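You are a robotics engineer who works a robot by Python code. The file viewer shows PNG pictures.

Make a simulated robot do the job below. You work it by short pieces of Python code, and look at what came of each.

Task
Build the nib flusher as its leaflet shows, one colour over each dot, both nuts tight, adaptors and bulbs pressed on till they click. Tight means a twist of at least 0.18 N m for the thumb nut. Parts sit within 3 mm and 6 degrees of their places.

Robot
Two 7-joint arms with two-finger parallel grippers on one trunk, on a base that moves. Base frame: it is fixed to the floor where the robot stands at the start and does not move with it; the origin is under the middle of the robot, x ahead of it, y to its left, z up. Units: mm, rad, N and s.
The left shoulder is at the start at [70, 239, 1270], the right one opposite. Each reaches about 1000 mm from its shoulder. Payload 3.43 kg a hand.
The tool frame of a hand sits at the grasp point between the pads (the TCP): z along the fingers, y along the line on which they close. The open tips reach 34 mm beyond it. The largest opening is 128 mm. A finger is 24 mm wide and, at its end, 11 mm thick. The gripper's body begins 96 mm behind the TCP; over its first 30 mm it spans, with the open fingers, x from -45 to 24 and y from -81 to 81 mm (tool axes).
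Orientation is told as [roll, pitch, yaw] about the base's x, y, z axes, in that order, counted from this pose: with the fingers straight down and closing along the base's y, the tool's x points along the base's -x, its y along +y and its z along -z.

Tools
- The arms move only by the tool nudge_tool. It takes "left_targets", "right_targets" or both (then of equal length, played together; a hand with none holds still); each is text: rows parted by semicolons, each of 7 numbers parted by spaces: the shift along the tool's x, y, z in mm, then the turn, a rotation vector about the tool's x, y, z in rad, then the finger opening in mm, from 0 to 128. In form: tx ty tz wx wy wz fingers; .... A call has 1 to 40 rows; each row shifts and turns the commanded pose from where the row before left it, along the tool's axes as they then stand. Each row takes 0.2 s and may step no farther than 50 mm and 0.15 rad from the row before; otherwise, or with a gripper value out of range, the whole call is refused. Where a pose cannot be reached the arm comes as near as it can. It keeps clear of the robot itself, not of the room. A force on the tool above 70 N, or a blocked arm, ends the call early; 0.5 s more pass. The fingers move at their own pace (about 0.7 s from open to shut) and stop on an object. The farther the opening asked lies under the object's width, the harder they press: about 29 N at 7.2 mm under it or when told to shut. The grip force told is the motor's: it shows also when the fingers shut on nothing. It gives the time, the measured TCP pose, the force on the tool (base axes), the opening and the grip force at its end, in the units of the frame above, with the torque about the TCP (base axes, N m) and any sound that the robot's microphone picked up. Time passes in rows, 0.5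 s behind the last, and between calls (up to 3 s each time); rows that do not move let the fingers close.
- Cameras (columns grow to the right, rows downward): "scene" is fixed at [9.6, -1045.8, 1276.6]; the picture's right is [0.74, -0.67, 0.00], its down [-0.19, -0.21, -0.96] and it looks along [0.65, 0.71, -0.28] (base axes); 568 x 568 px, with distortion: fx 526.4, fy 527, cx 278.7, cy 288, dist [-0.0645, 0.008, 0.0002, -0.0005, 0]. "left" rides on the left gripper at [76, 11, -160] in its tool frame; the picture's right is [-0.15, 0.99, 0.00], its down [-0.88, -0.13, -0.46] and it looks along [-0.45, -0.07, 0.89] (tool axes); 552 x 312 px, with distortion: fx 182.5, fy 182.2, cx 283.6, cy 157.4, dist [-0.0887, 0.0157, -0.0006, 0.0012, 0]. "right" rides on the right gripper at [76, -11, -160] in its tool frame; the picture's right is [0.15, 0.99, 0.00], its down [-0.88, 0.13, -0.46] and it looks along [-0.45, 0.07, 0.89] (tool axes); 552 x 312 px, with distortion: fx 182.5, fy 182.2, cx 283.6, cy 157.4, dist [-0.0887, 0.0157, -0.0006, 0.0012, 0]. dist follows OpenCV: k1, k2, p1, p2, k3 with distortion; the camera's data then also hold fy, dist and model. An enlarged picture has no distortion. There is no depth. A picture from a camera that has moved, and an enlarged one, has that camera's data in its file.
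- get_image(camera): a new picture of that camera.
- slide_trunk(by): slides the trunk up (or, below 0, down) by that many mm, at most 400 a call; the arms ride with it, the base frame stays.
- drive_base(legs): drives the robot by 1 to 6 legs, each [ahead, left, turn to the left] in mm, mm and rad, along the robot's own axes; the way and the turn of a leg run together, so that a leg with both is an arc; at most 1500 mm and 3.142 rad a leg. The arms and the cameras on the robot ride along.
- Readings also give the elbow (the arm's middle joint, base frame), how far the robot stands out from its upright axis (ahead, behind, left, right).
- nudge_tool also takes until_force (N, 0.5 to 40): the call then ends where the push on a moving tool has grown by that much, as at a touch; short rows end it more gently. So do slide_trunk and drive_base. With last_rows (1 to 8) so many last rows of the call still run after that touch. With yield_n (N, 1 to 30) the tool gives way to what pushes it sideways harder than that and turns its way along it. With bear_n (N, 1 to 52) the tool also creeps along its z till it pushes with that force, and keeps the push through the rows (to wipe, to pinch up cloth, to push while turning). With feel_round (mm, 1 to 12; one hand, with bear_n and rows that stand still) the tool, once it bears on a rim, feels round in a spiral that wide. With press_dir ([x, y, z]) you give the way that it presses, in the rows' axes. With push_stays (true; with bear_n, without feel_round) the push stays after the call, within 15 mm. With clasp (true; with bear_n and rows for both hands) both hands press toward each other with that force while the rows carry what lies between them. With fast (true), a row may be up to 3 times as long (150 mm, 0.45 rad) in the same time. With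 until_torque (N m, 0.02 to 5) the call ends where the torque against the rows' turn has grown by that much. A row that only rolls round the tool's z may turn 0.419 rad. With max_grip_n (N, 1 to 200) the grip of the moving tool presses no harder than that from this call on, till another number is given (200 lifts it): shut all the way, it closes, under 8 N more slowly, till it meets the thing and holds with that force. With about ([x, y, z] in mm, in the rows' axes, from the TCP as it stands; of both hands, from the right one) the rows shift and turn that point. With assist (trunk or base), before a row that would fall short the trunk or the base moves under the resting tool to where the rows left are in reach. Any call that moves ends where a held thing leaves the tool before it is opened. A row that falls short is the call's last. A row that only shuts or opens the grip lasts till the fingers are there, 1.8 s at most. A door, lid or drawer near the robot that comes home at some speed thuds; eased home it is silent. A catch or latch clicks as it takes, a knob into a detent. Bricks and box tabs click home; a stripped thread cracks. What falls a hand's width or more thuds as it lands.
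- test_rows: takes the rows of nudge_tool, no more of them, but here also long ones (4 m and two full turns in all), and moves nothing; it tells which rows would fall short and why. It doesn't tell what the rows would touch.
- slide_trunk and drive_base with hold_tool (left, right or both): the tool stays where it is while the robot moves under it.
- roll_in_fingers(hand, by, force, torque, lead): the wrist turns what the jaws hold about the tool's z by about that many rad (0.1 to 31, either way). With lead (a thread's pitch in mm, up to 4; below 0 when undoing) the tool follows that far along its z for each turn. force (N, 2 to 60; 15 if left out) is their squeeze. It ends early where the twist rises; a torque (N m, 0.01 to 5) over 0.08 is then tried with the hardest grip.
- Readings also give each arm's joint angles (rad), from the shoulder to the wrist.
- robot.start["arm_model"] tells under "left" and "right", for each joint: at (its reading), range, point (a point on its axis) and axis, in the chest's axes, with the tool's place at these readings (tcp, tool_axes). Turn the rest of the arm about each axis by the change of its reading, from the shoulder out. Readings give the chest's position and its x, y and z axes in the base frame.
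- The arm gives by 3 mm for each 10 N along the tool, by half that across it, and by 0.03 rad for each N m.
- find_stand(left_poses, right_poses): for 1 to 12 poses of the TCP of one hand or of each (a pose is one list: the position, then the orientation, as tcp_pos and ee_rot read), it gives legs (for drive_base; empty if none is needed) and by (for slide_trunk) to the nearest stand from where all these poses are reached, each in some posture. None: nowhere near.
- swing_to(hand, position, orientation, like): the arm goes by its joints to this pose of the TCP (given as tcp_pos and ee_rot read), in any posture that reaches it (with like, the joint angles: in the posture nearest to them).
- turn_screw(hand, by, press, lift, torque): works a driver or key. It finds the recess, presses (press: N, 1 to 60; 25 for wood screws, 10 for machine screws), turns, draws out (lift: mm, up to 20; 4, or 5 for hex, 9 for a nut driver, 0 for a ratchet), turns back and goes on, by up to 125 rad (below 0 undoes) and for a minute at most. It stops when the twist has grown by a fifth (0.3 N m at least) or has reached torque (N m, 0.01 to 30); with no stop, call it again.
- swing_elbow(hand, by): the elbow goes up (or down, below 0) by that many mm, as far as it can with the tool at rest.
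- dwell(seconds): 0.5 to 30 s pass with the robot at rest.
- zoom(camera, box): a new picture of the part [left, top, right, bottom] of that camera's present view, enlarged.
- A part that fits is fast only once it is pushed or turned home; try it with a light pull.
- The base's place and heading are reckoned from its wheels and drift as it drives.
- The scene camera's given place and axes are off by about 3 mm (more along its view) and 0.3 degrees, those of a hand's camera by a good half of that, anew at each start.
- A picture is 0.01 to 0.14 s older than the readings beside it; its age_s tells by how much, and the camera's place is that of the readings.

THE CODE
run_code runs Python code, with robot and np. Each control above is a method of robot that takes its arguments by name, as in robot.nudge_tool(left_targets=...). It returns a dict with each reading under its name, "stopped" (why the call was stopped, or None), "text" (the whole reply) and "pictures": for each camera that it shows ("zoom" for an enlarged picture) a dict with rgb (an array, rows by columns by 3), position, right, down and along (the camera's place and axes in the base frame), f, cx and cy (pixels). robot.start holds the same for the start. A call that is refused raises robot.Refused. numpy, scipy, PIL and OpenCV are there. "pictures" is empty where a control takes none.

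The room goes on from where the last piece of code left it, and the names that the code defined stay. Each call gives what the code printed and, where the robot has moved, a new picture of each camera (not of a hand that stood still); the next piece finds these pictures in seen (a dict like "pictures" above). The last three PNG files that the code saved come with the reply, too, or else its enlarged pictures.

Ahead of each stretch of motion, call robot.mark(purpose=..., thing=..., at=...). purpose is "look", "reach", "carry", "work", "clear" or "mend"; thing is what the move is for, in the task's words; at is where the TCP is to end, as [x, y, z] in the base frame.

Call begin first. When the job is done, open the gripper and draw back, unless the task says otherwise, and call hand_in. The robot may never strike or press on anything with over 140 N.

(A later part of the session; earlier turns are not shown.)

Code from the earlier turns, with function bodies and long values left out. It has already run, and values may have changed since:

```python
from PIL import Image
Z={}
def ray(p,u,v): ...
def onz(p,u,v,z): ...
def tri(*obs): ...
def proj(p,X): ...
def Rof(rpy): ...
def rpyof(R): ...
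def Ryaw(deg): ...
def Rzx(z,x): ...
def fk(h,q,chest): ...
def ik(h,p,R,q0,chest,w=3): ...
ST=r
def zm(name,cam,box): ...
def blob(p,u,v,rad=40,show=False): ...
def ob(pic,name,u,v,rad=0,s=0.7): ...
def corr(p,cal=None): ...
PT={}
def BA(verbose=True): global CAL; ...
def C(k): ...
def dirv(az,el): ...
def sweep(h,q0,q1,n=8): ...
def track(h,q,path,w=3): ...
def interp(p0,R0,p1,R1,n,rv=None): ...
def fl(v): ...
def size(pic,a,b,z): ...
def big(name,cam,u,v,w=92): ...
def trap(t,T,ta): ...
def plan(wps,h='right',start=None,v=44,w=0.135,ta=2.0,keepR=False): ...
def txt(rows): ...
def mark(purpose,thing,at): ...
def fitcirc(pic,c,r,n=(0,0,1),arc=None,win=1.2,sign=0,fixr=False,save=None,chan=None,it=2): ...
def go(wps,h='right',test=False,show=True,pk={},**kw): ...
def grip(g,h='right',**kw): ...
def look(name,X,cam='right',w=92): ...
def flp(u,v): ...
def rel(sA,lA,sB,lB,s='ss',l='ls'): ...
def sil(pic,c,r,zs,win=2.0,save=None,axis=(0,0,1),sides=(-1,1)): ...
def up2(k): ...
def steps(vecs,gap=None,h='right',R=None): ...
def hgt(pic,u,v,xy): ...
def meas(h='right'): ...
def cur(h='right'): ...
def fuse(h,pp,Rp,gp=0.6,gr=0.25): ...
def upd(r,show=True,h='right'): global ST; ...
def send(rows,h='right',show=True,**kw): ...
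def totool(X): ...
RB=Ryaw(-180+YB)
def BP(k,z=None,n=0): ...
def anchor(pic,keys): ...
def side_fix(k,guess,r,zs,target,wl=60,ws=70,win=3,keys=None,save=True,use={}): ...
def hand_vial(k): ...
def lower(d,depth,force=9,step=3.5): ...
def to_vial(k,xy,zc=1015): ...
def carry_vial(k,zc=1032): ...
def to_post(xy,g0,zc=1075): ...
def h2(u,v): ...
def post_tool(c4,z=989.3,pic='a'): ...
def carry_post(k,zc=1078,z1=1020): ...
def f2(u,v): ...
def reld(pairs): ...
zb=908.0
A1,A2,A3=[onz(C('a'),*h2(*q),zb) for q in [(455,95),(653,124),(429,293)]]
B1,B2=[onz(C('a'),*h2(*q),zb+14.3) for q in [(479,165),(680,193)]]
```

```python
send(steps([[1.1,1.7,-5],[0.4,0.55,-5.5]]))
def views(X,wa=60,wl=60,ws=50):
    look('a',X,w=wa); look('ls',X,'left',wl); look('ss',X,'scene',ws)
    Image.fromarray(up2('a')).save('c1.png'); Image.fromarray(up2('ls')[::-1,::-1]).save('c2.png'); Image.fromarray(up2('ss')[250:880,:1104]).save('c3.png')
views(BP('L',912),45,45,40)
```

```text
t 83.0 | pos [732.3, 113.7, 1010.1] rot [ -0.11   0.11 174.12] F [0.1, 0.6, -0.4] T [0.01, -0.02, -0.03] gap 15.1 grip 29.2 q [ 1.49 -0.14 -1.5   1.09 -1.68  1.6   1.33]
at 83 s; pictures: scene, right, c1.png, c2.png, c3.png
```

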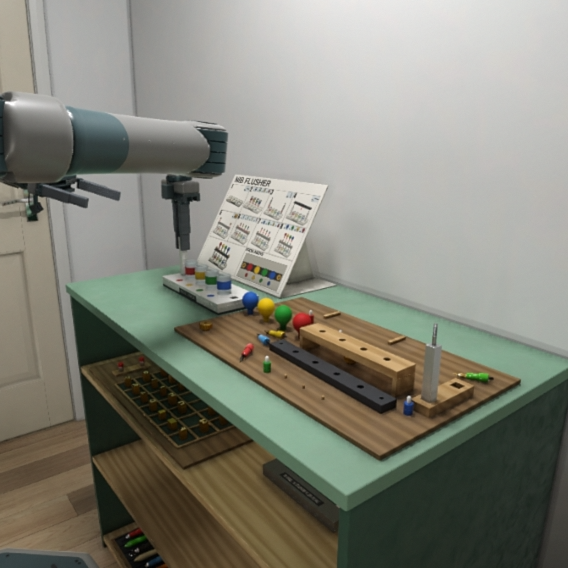

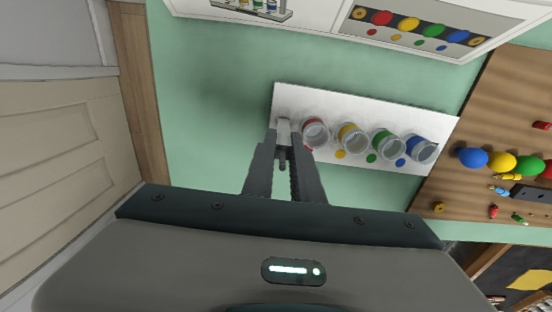

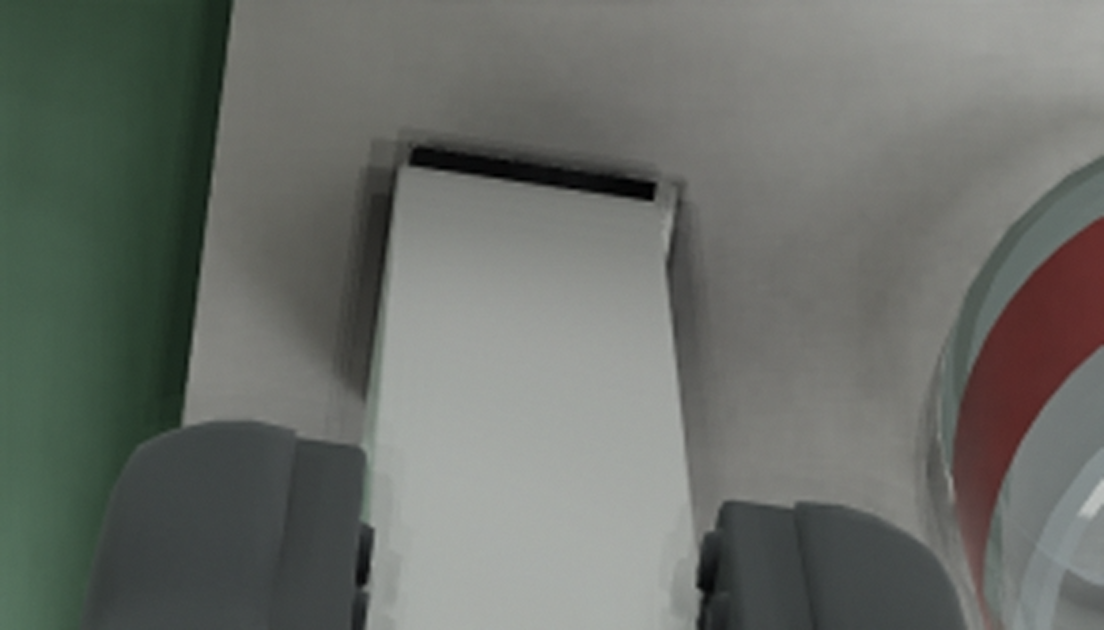

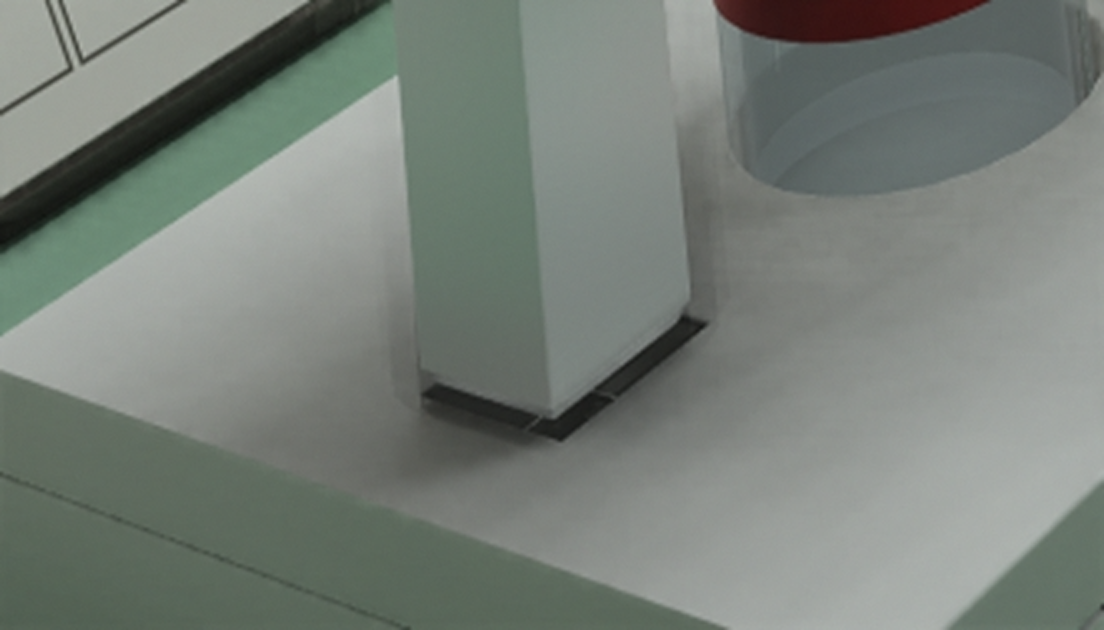

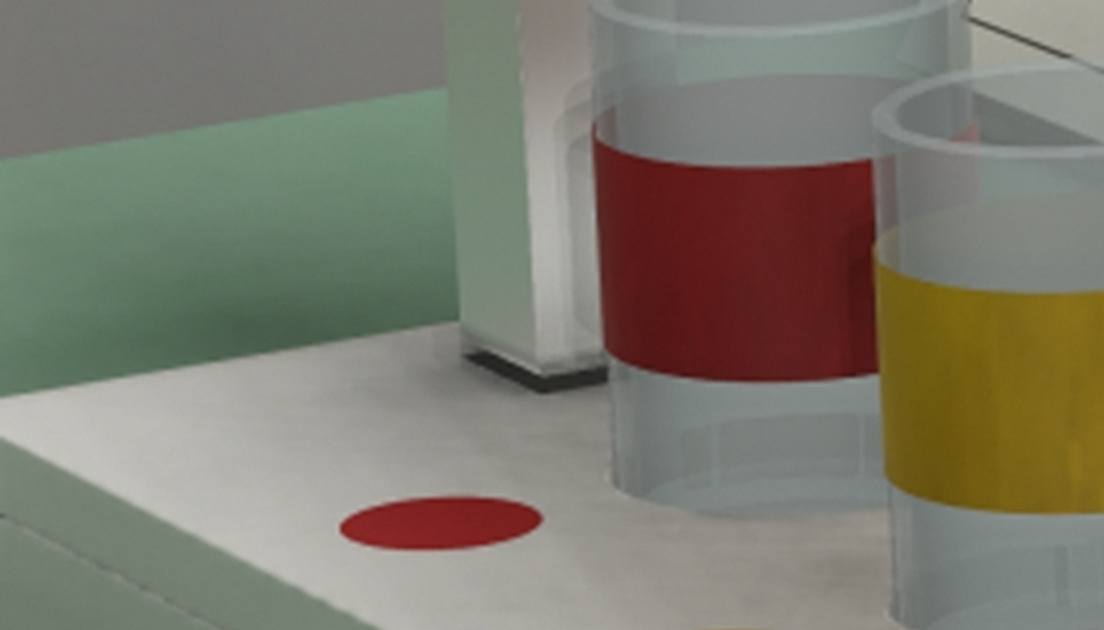

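```python
send(steps([[-0.2,-0.5,-1]]+[[0,0,-2]]*2+[[0,0,-4]]*6),until_force=12)
look('ls',BP('L',940),'left',92); Image.fromarray(up2('ls')[::-1,::-1]).save('c2.png')
```

```text
t 85.6 | pos [733.6, 113.4, 989.5] rot [ -0.06   0.   174.12] F [-1.6, -0.6, 0.9] T [-0.06, 0.06, 0.02] gap 15.1 grip 29.2 q [ 1.46 -0.15 -1.52  1.08 -1.7   1.58  1.32]
    ["stopped in row 9 (right hand): the force on the tool changed by as much as was asked; the commanded pose now lies on the row's line, as far along as the tool got"]
at 86 s; pictures: scene, right, c2.png
```

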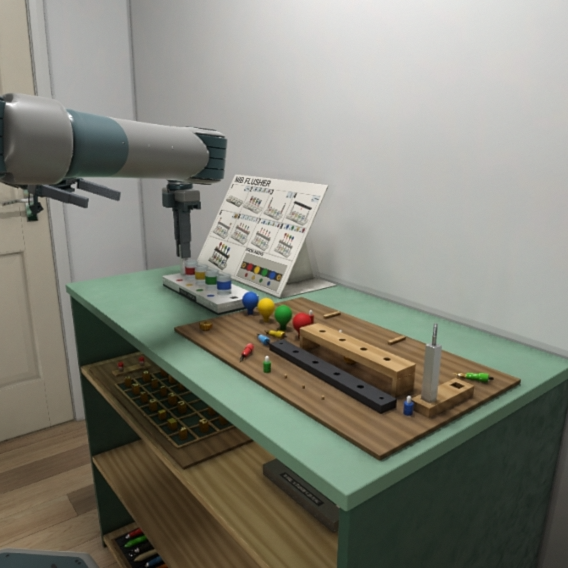

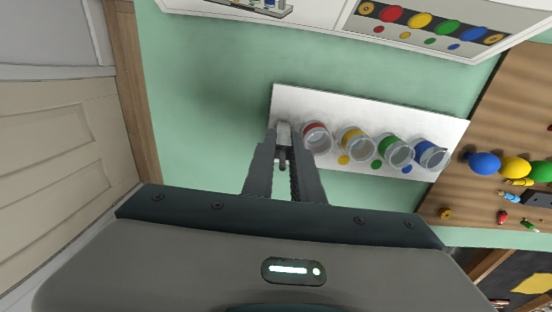

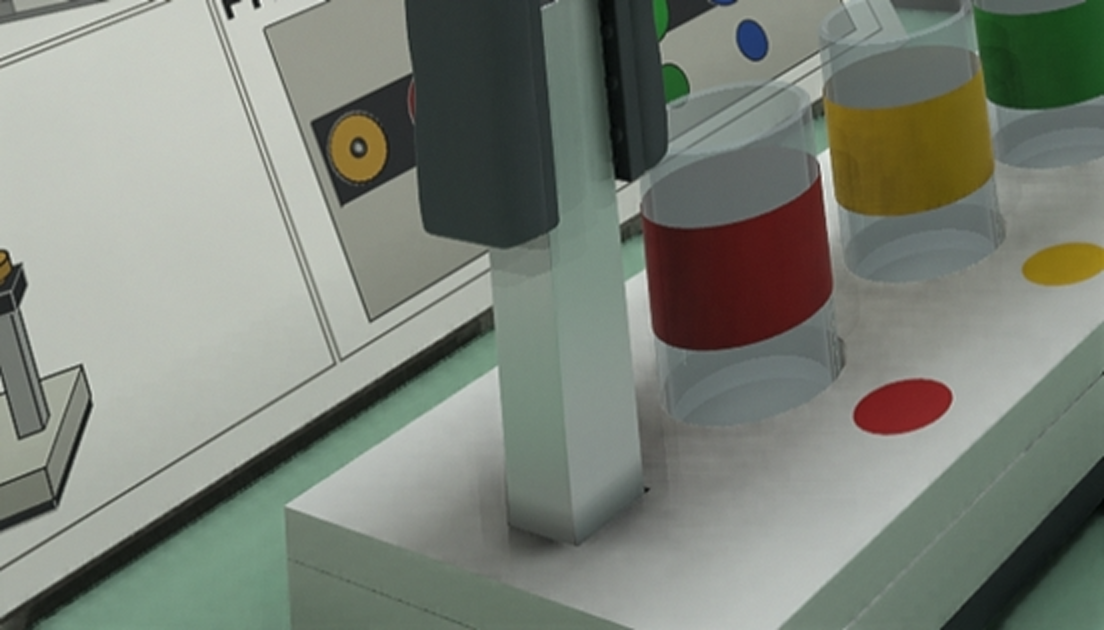

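```python
to_post((623.0,-697.6),26)
```

```text
t 93.5 | pos [620.5, -697.1, 986.5] rot [ -0.23   0.23 174.69] F [0.1, 0.0, -0.7] T [0.0, 0.02, -0.02] gap 35.5 grip 0.2 q [ 1.28  1.37 -1.35  1.49 -1.62  1.49  0.21]
    err [-1.75  0.35 -1.75] [ 0.05 -0.06 -0.03]
at 94 s; pictures: scene, right, c1.png
```

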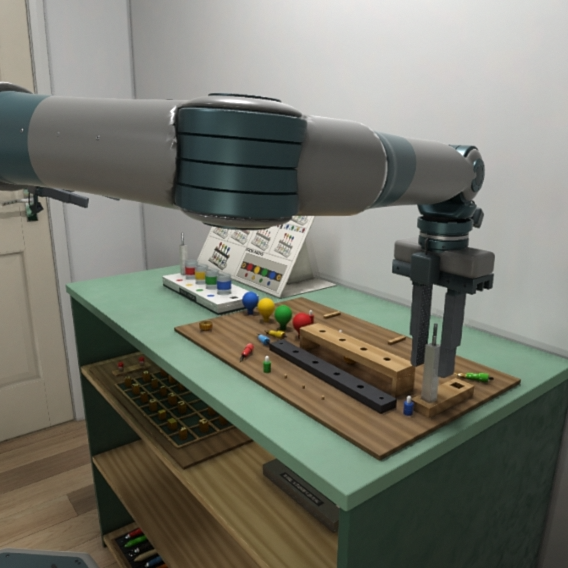

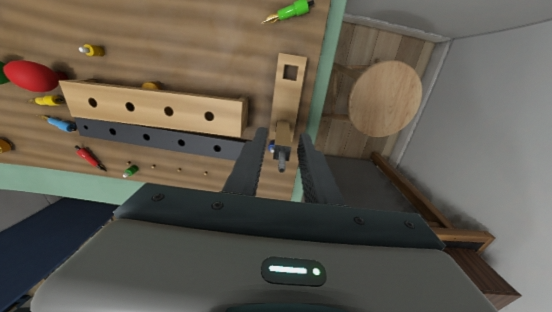

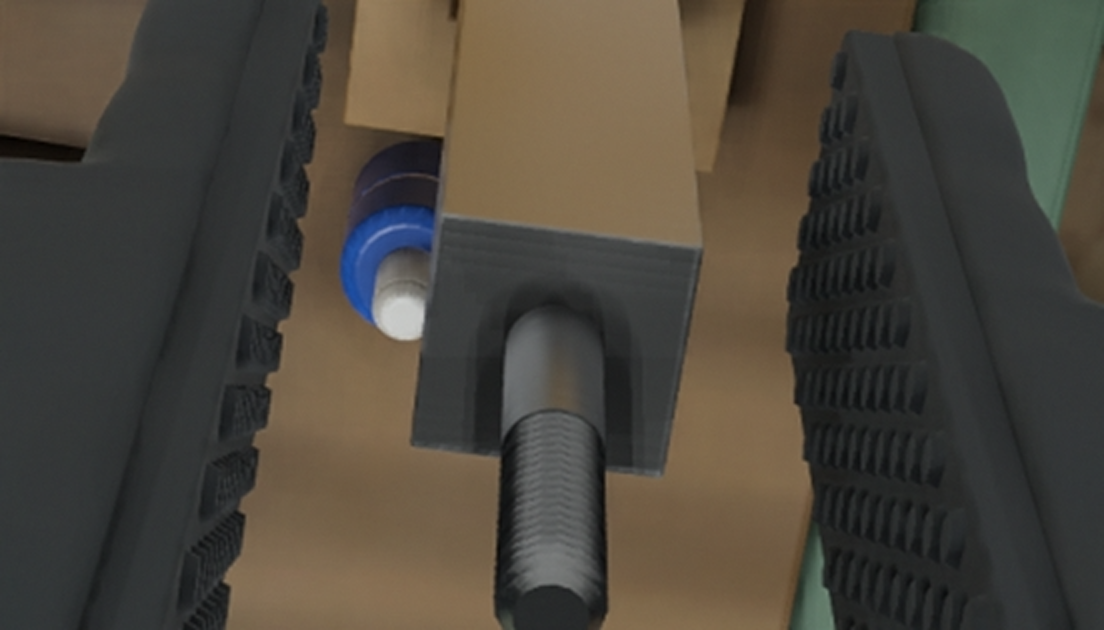

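```python
c=post_tool([(442,214),(703,247),(662,475),(412,444)])
look('r18',[600,-560,910],w=150); look('r19',[560,-400,900],w=92)
send([[c[0]-0.3,c[1]-0.4,-1.5,0,0,0,24]],show=False); grip(5)
assert np.linalg.norm(ST['right_contact_force'])<8
carry_post('R',z1=1017)
```

```text
[[10.   -7.24 -2.73]
 [10.15  8.44 -2.79]
 [-5.42  8.46 -2.86]
 [-5.52 -7.16 -2.79]]
centre [ 2.3   0.63 -2.79] sides [np.float64(15.52), np.float64(15.68), np.float64(15.57), np.float64(15.62)] yaw -0.45573892890248463
t 94.9 | pos [625.3, -697.7, 987.9] rot [ -0.06   0.06 174.58] F [-0.3, -0.3, 1.5] T [-0.06, -0.02, 0.01] gap 15.0 grip 28.8 q [ 1.33  1.36 -1.4   1.48 -1.61  1.49  0.2 ]
t 101.0 | pos [702.9, -137.0, 1018.1] rot [  0.17   0.17 174.12] F [1.0, -0.2, -0.4] T [0.02, 0.01, -0.01] gap 15.0 grip 28.8 q [ 1.45  0.45 -1.45  1.72 -1.67  1.66  1.36]
    err [-1.9   0.13  0.77] [-0.05 -0.04  0.07]
at 101 s; pictures: scene, right, c1.png, c2.png, c3.png
```

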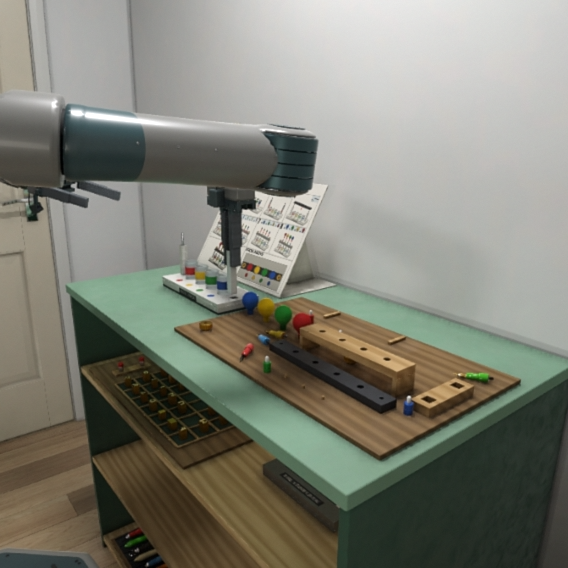

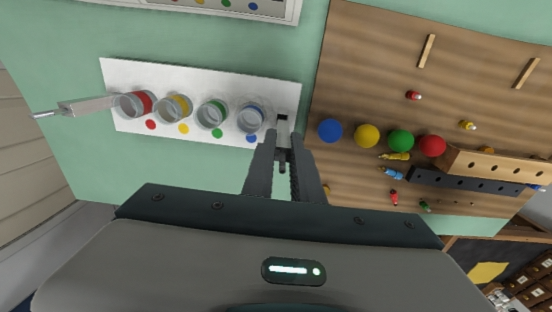

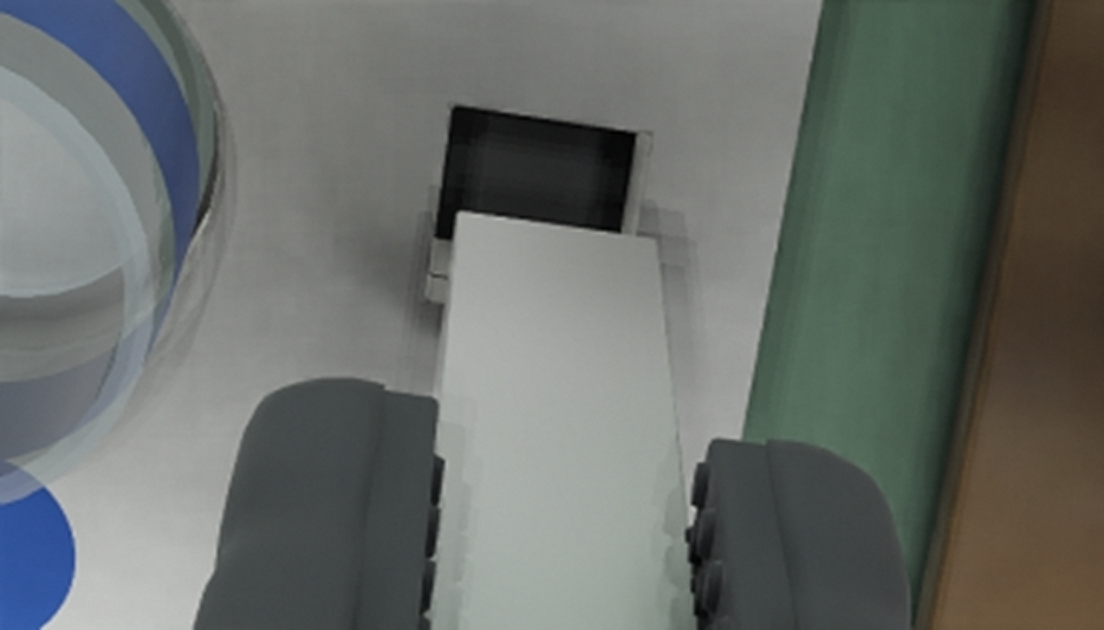

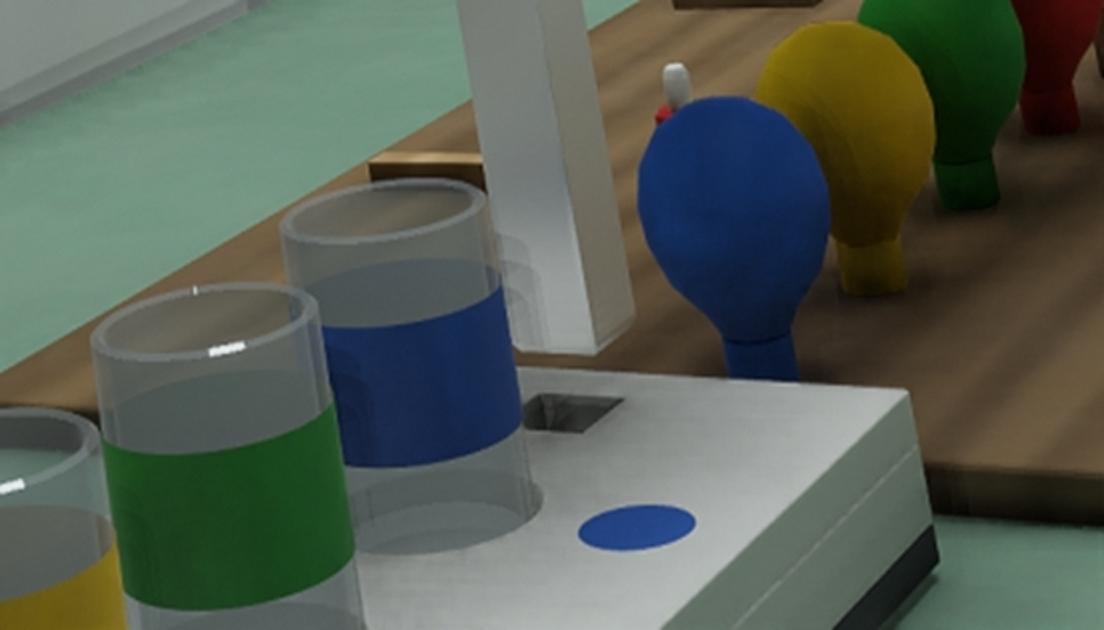

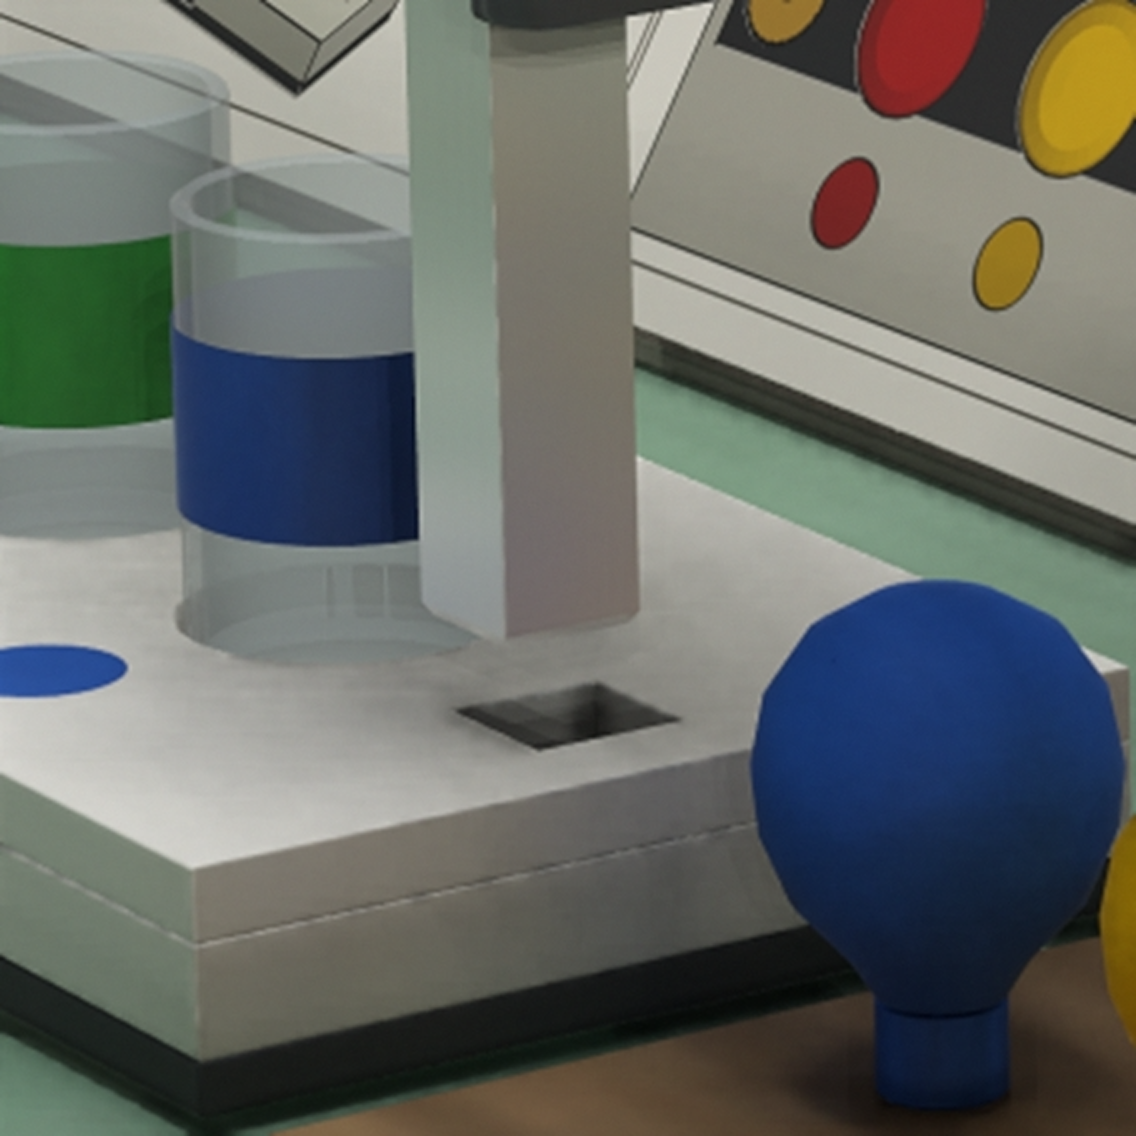

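```python
look('r20',[640,-350,895],w=70); look('r21',[560,-380,895],w=70); look('r22',[686,-295,925],w=130)
d1=reld([('a',(653,132),(656,238)),('ss',(681,718),(639,611))])
d2=reld([('ss',(540,750),(506,637)),('ls',(625,398),(635,313))])
d3=reld([('ss',(455,711),(423,601)),('ls',(582,432),(594,348))])
zb=908.0
A1,A2=[onz(C('a'),*h2(*q),zb) for q in [(451,104),(653,132)]]; B1,B2=[onz(C('a'),*h2(*q),zb+13) for q in [(456,210),(656,238)]]
print((A1+A2-B1-B2)/2)
d=(d1+(d2+d3)/2)/2; print(d)
send(steps([[d[0]*.7,d[1]*.7,-5],[d[0]*.3,d[1]*.3,-5]]))
views(BP('R',912),45,45,40)
```

```text
target [ 713.54 -144.85  908.36] [0.3, 0.3] held [ 708.31 -145.07  920.79] [0.1, 0.1] move [  5.23   0.22 -12.42]
target [ 696.28 -144.81  909.09] [0.3, 0.3] held [ 692.06 -145.53  922.11] [0.2, 0.2] move [  4.22   0.72 -13.02]
target [ 697.96 -128.73  909.07] [0.4, 0.4] held [ 693.74 -129.65  921.72] [0.0, 0.0] move [  4.22   0.91 -12.65]
[  5.17   0.49 -13.  ]
[  4.72   0.52 -12.63]
t 101.9 | pos [707.5, -136.7, 1006.6] rot [  0.17   0.06 174.12] F [0.5, 0.3, -1.1] T [0.0, 0.0, 0.0] gap 15.0 grip 29.5 q [ 1.44  0.44 -1.46  1.7  -1.68  1.64  1.35]
at 102 s; pictures: scene, right, c1.png, c2.png, c3.png
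```

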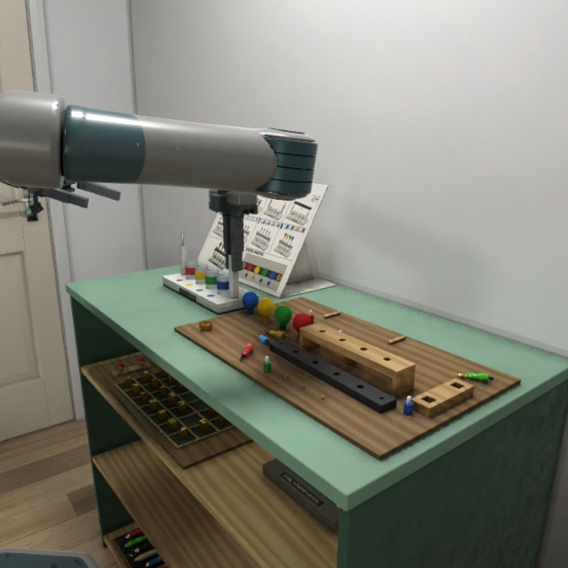

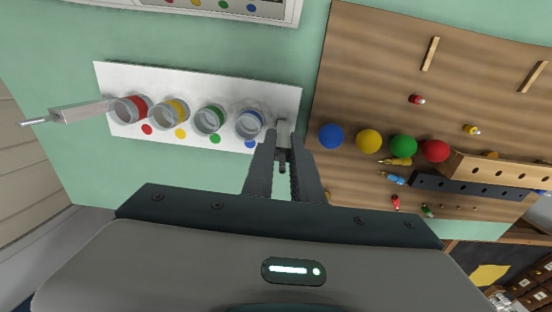

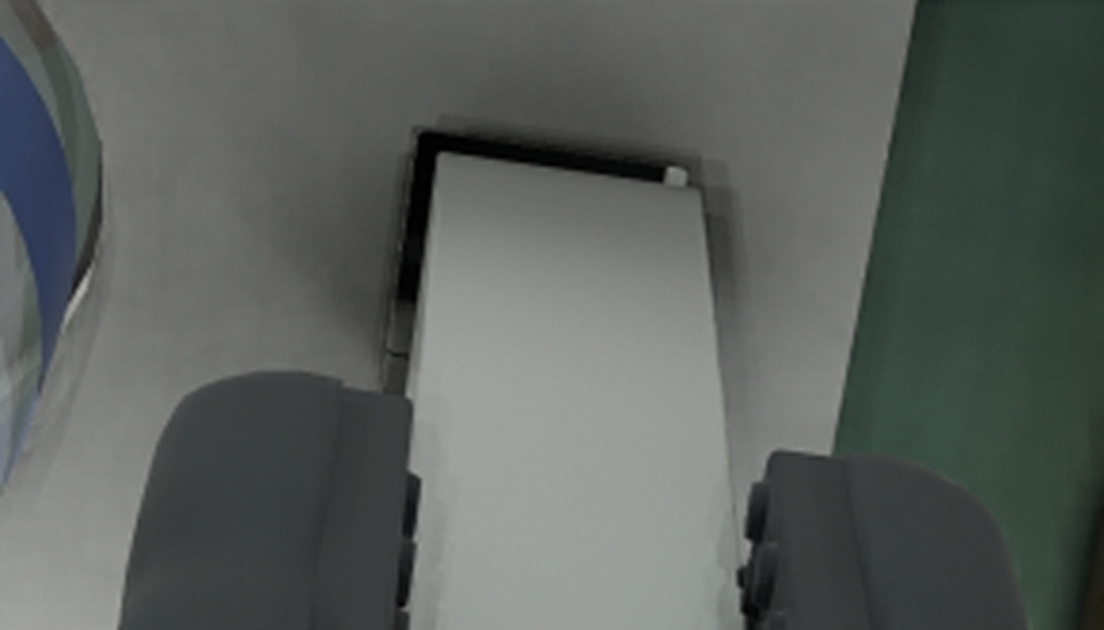

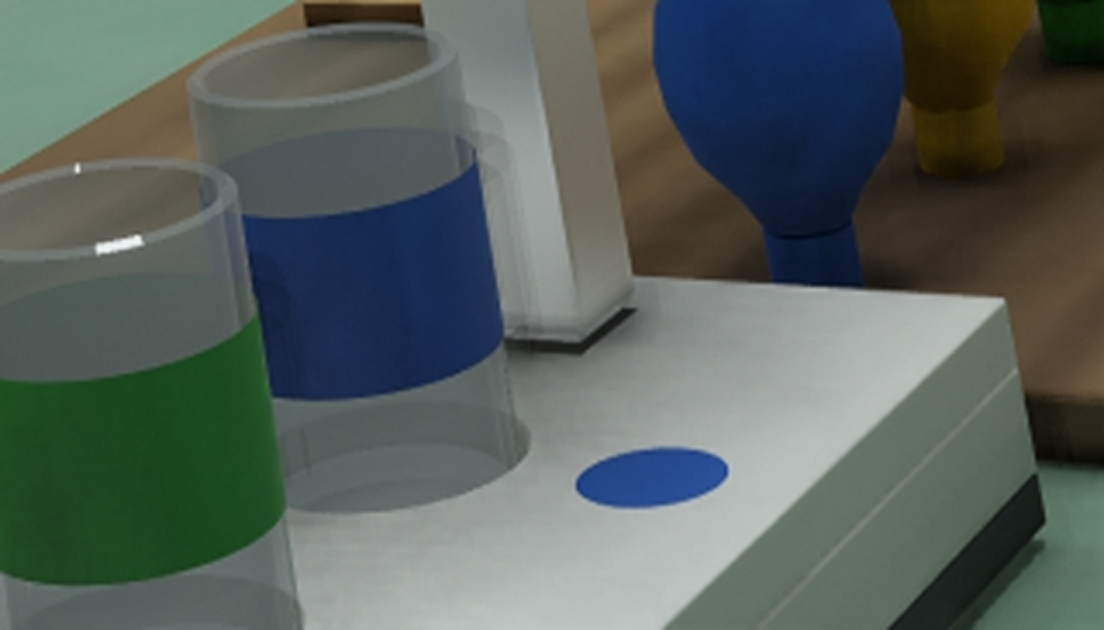

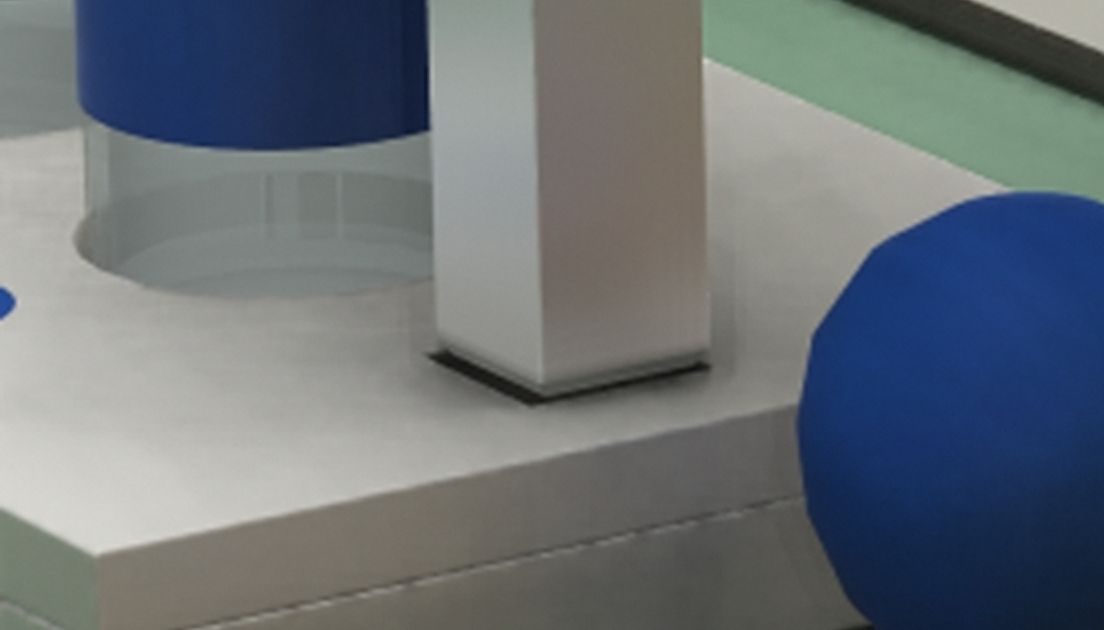

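```python
send(steps([[0.1,0.95,-0.5]]+[[0,0,-2]]*2+[[0,0,-4]]*6),until_force=12)
Image.fromarray(up2('r18')).save('c1.png'); Image.fromarray(up2('r6')).save('c2.png'); Image.fromarray(up2('r4')).save('c3.png')
```

```text
t 104.5 | pos [708.5, -137.2, 986.2] rot [  0.23  -0.17 174.01] F [-0.1, -0.1, 0.4] T [0.0, 0.03, 0.04] gap 15.0 grip 28.6 q [ 1.41  0.44 -1.47  1.69 -1.71  1.62  1.34]
    ["stopped in row 9 (right hand): the force on the tool changed by as much as was asked; the commanded pose now lies on the row's line, as far along as the tool got"]
at 104 s; pictures: scene, right, c1.png, c2.png, c3.png
```

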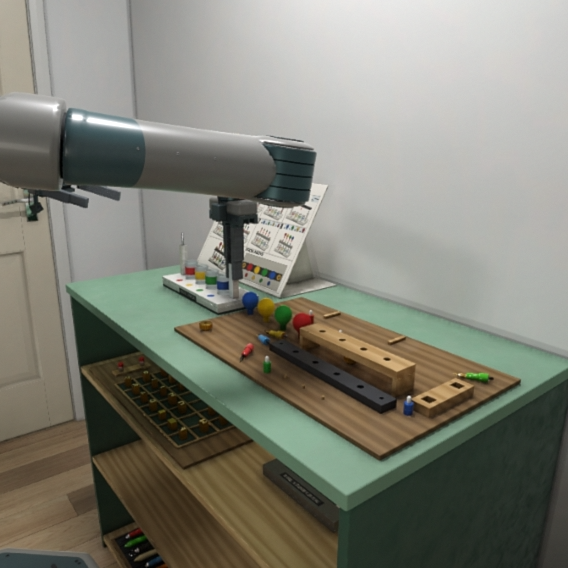

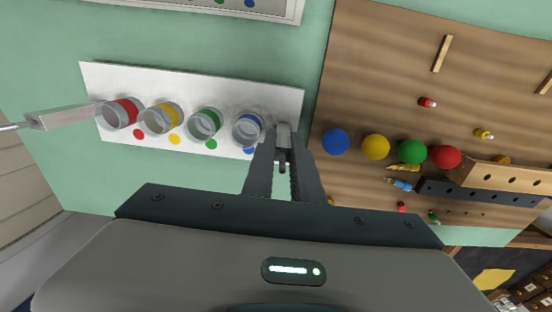

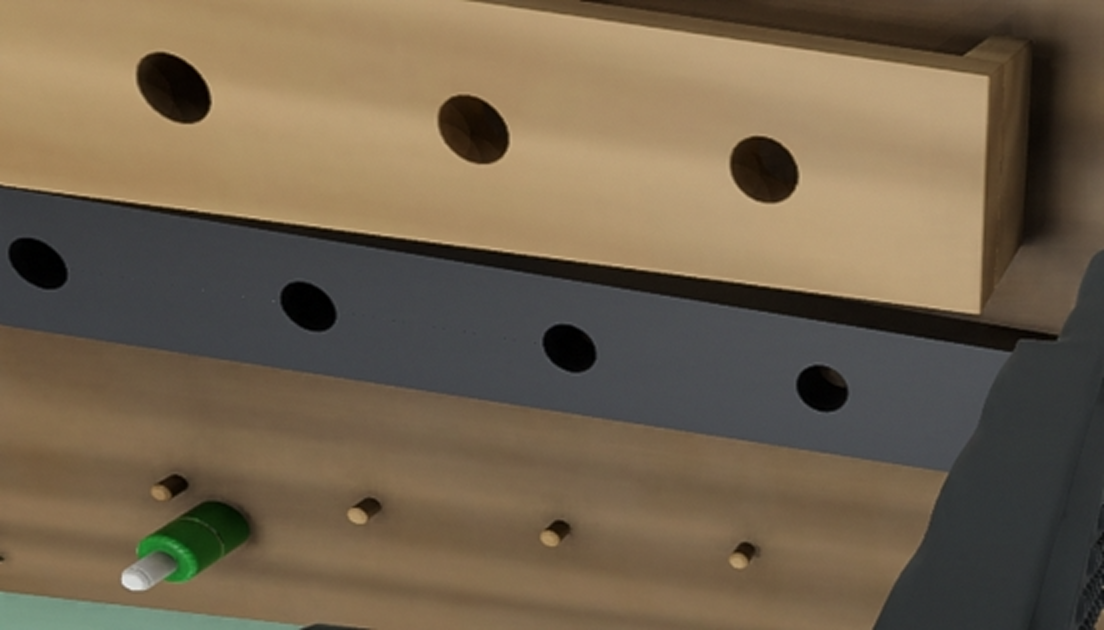

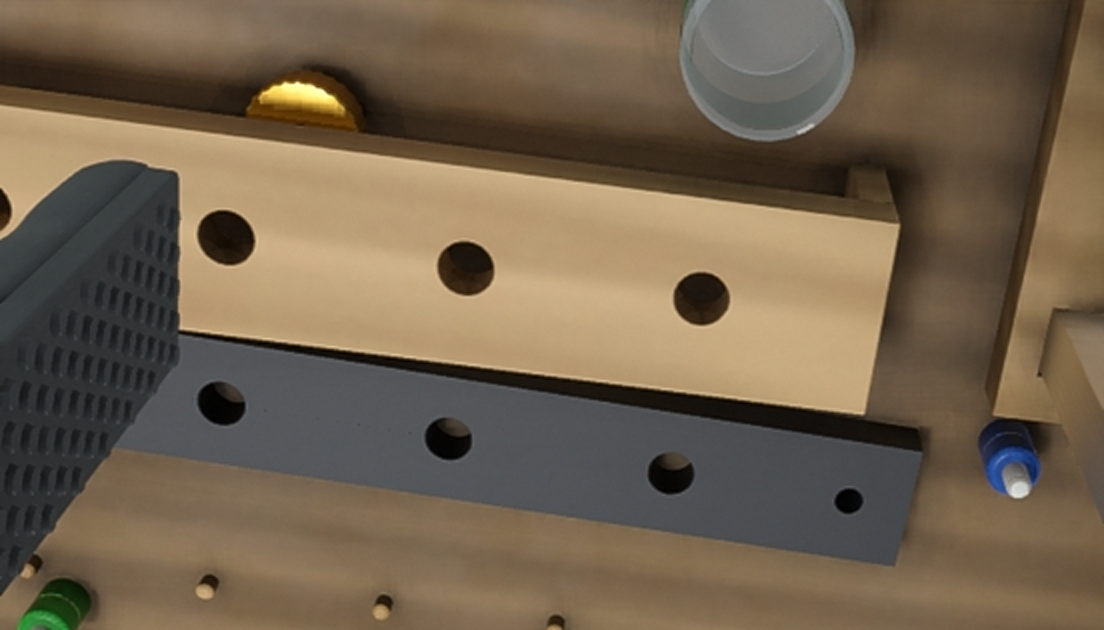

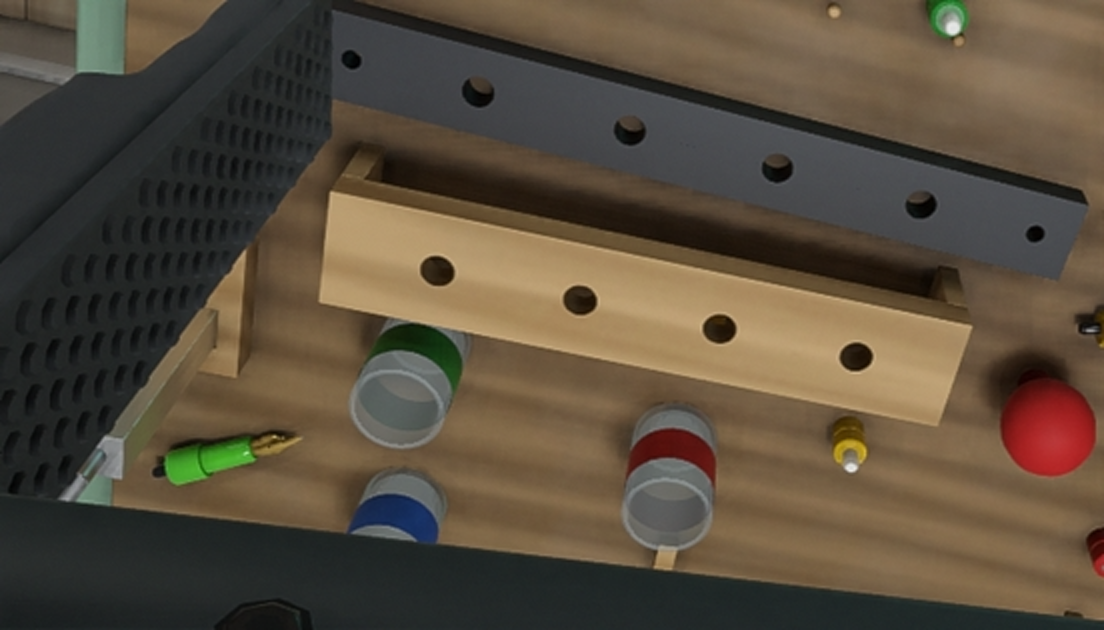

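```python
zb,zr=903.7,933.3
Bc=np.array([onz(C('r6'),*h2(*q),zb) for q in [(922,451),(895,565)]]+[onz(C('r4'),*h2(*q),zb) for q in [(1087,204),(1060,278)]])
Rc=np.array([onz(C('r6'),*h2(*q),zr) for q in [(899,224),(864,413)]]+[onz(C('r4'),*h2(*q),zr) for q in [(971,324),(938,425),(331,190),(320,302)]])
print(Bc,Rc,sep='\n')
bm=(PT['br0']+PT['br5'])/2; bu=PT['br0']-PT['br5']; bu[2]=0; bu/=np.linalg.norm(bu); bn=np.array([bu[1],-bu[0],0]); print(bm,np.degrees(np.arctan2(bu[0],bu[1])))
print('bridge n',(Bc-bm)@bn,'u',(Bc-bm)@bu); print('rack n',(Rc-bm)@bn,'u',(Rc-bm)@bu)
print('bridge thickness',hgt('s3',117,413,Bc[1]),hgt('s3',117,442,Bc[1]))
print('rack',hgt('s3',177,288,Rc[1]),hgt('s3',176,313,Rc[1]))
print('holes',fitcirc('r6',PT['br5'],3.6),fitcirc('r18',PT['br3'],5.7),fitcirc('r18',PT['rk3'],6.2))
# finger profile from the scene view
for q in [(404,531),(432,535),(468,523),(450,388),(499,381),(426,388),(407,388)]: print(q)
```

```text
[[ 592.4  -663.42  903.7 ]
 [ 560.92 -659.73  903.7 ]
 [ 594.83 -383.52  903.7 ]
 [ 625.83 -386.04  903.7 ]]
[[ 657.82 -649.42  933.3 ]
 [ 614.75 -645.63  933.3 ]
 [ 633.75 -421.91  933.3 ]
 [ 677.4  -425.06  933.3 ]
 [ 613.82 -645.58  933.3 ]
 [ 657.82 -649.34  933.3 ]]
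[ 593.86 -523.14  903.63] 7.220460654328591
bridge n [ 16.18 -15.52 -16.59  14.48] u [-139.35 -139.64  138.64  140.03]
rack n [79.32 36.11 26.85 70.55 35.19 79.31] u [-117.24 -118.89  105.44  107.81 -118.96 -117.16]
bridge thickness [ 560.96 -659.8   903.  ] [ 561.33 -660.32  890.71]
rack [ 615.25 -646.39  932.28] [ 615.4  -646.62  921.37]
holes (array([ 578.26, -646.78,  903.73]), np.float64(6.69), 0.03, 72) (array([ 591.23, -550.52,  903.85]), np.float64(11.08), 0.03, 72) (array([ 644.59, -559.9 ,  933.31]), np.float64(11.85), 0.02, 72)
(404, 531)
(432, 535)
(468, 523)
(450, 388)
(499, 381)
(426, 388)
(407, 388)
at 104 s; pictures: none, as the robot has not moved
```

```python
pT=np.array([690.7,-611.7,1120.3]); RT=Ryaw(174.35)
def finger_pt(q,x):   # point on the plane tool-x = x
    o,d=ray(C('sf'),*q); o=RT.T@(o-pT); d=RT.T@d; return o+d*(x-o[0])/d[0]
for q in [(392,528),(404,532),(430,534),(437,388),(452,388),(455,330),(466,126),(392+38,126),(427,388)]: print(q,finger_pt(q,-12))
for q in [(63,451),(43,440),(47,316),(36,312),(46,90),(82,86)]: print(q,finger_pt(q,-12))
p,R=cur(); RBR=Ryaw(-97.2)
mark('clear','post',[p[0],p[1],1068]); grip(26,show=False)
mark('reach','bridge',[594.2,-523.3,929])
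go([dict(p=[p[0],p[1],1068],v=35),dict(p=[594.2,-523.3,1040],R=RBR,gap=37,ov=1.0),dict(p=[594.2,-523.3,976],v=25,ov=1.5)])
look('a',[594.2,-523.3,920],w=110); Image.fromarray(up2('a')).save('c1.png')
```

```text
(392, 528) [-12.    66.04  33.26]
(404, 532) [-12.    70.22  33.6 ]
(430, 534) [-12.    78.95  32.4 ]
(437, 388) [-12.    76.68 -10.  ]
(452, 388) [-12.    81.55 -10.77]
(455, 330) [-12.    80.71 -27.2 ]
(466, 126) [-12.    78.   -83.52]
(430, 126) [-12.    66.49 -82.65]
(427, 388) [-12.    73.41  -9.48]
(63, 451) [-12.   -63.24  33.4 ]
(43, 440) [-12.   -72.36  31.27]
(47, 316) [-12.   -73.32 -10.3 ]
(36, 312) [-12.   -78.29 -10.97]
(46, 90) [-12.   -78.6  -83.08]
(82, 86) [-12.   -63.25 -85.33]
t 110.2 | pos [593.2, -523.4, 976.5] rot [  0.     0.23 -97.35] F [0.3, 0.0, -0.2] T [0.0, 0.02, -0.02] gap 37.2 grip 0.0 q [ 1.26  1.32 -1.38  1.95 -1.68  1.49 -0.81]
    err [-0.7  -0.07  0.35] [ 0.06 -0.01 -0.04]
at 110 s; pictures: scene, right, c1.png
```

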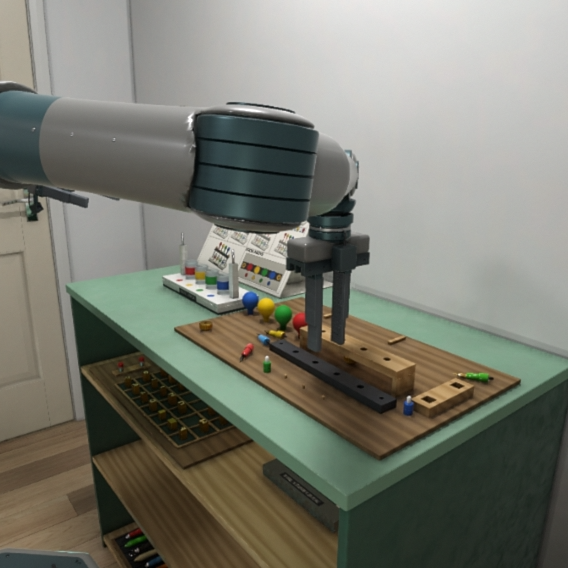

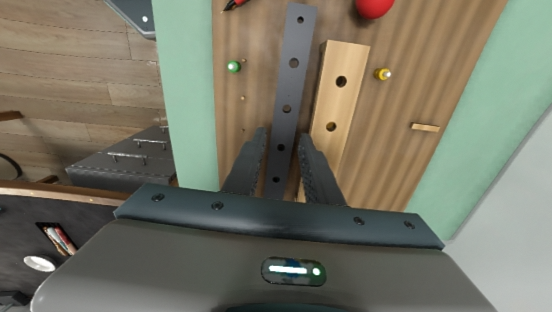

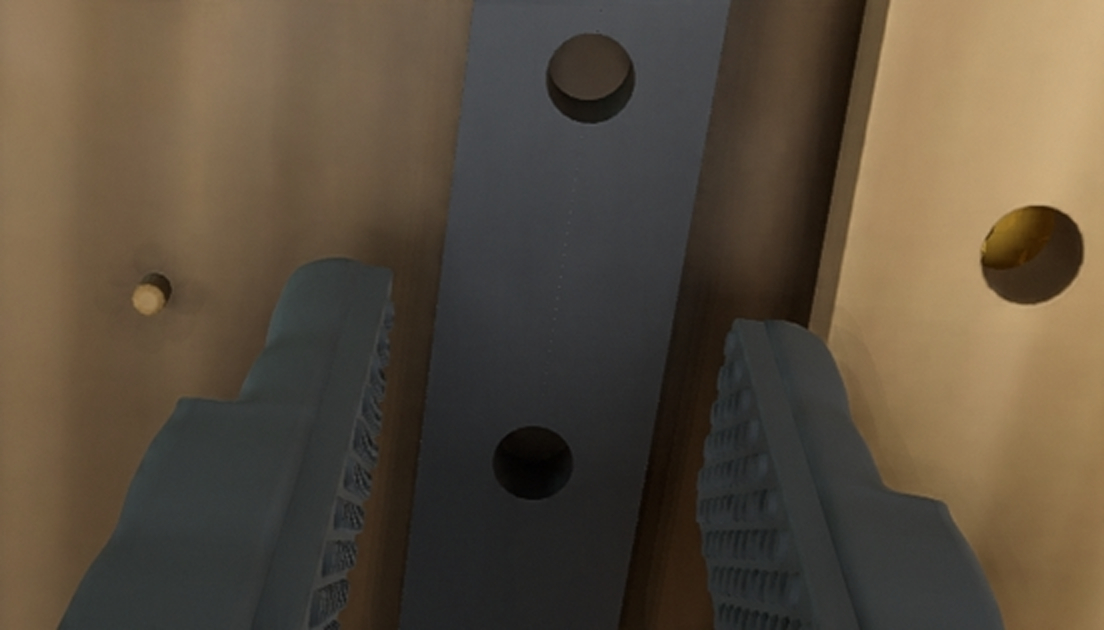

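```python
def T2(q,z,pic='a'): return totool(onz(C(pic),*h2(*q),z))
print('bridge L',T2((473,0),zb),T2((400,629),zb)); print('bridge R',T2((729,0),zb),T2((620,629),zb))
print('rack top edge',T2((887,0),zr),T2((829,335),zr),'lower',T2((864,0),zr-12),T2((810,320),zr-12))
print('holes',[totool(fitcirc('a',PT[k],5.6,win=2.5)[0]) for k in ('br2','br3')])
zt_=meas()[0][2]-34
print('finger tips: L in/out',T2((392,268),zt_),T2((290,270),zt_),' R in/out',T2((734,320),zt_),T2((825,335),zt_))
```

```text
bridge L [ 34.49 -14.52  72.94] [-55.94 -14.02  72.58]
bridge R [39.12 17.08 72.96] [-51.31  18.01  72.6 ]
rack top edge [46.21 30.61 43.39] [ 7.64 32.51 43.23] lower [44.11 30.42 55.38] [ 5.24 32.29 55.22]
holes [array([27.09,  1.4 , 72.85]), array([-26.71,   1.55,  72.54])]
finger tips: L in/out [ 11.39 -19.16  34.05] [  9.53 -30.34  34.04]  R in/out [10.91 19.59 34.04] [10.65 30.12 34.04]
at 110 s; pictures: none, as the robot has not moved
```

```python
r=send([[0,0.5,4,0,0,0,37]]+[[0,0,8.9,0,0,0,37]]*5,until_force=5)
look('a',[594.2,-523.3,905],w=110); Image.fromarray(up2('a')).save('c1.png')
look('ss',[594.2,-523.3,905],'scene',70); Image.fromarray(Z['ss']['rgb']).save('c2.png')
if r['stopped'] is None: grip(15)
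```

```text
t 113.0 | pos [592.1, -521.7, 927.4] rot [  0.     0.23 -97.35] F [0.2, 0.0, -0.4] T [0.02, -0.01, 0.01] gap 37.2 grip 0.0 q [ 1.18  1.3  -1.41  1.93 -1.74  1.4  -0.81]
t 113.5 | pos [592.3, -522.2, 927.4] rot [ -0.11   0.23 -97.35] F [-0.3, 0.7, -0.2] T [0.02, -0.03, -0.01] gap 31.3 grip 28.8 q [ 1.18  1.3  -1.41  1.92 -1.74  1.4  -0.81]
at 114 s; pictures: scene, right, c1.png, c2.png
```

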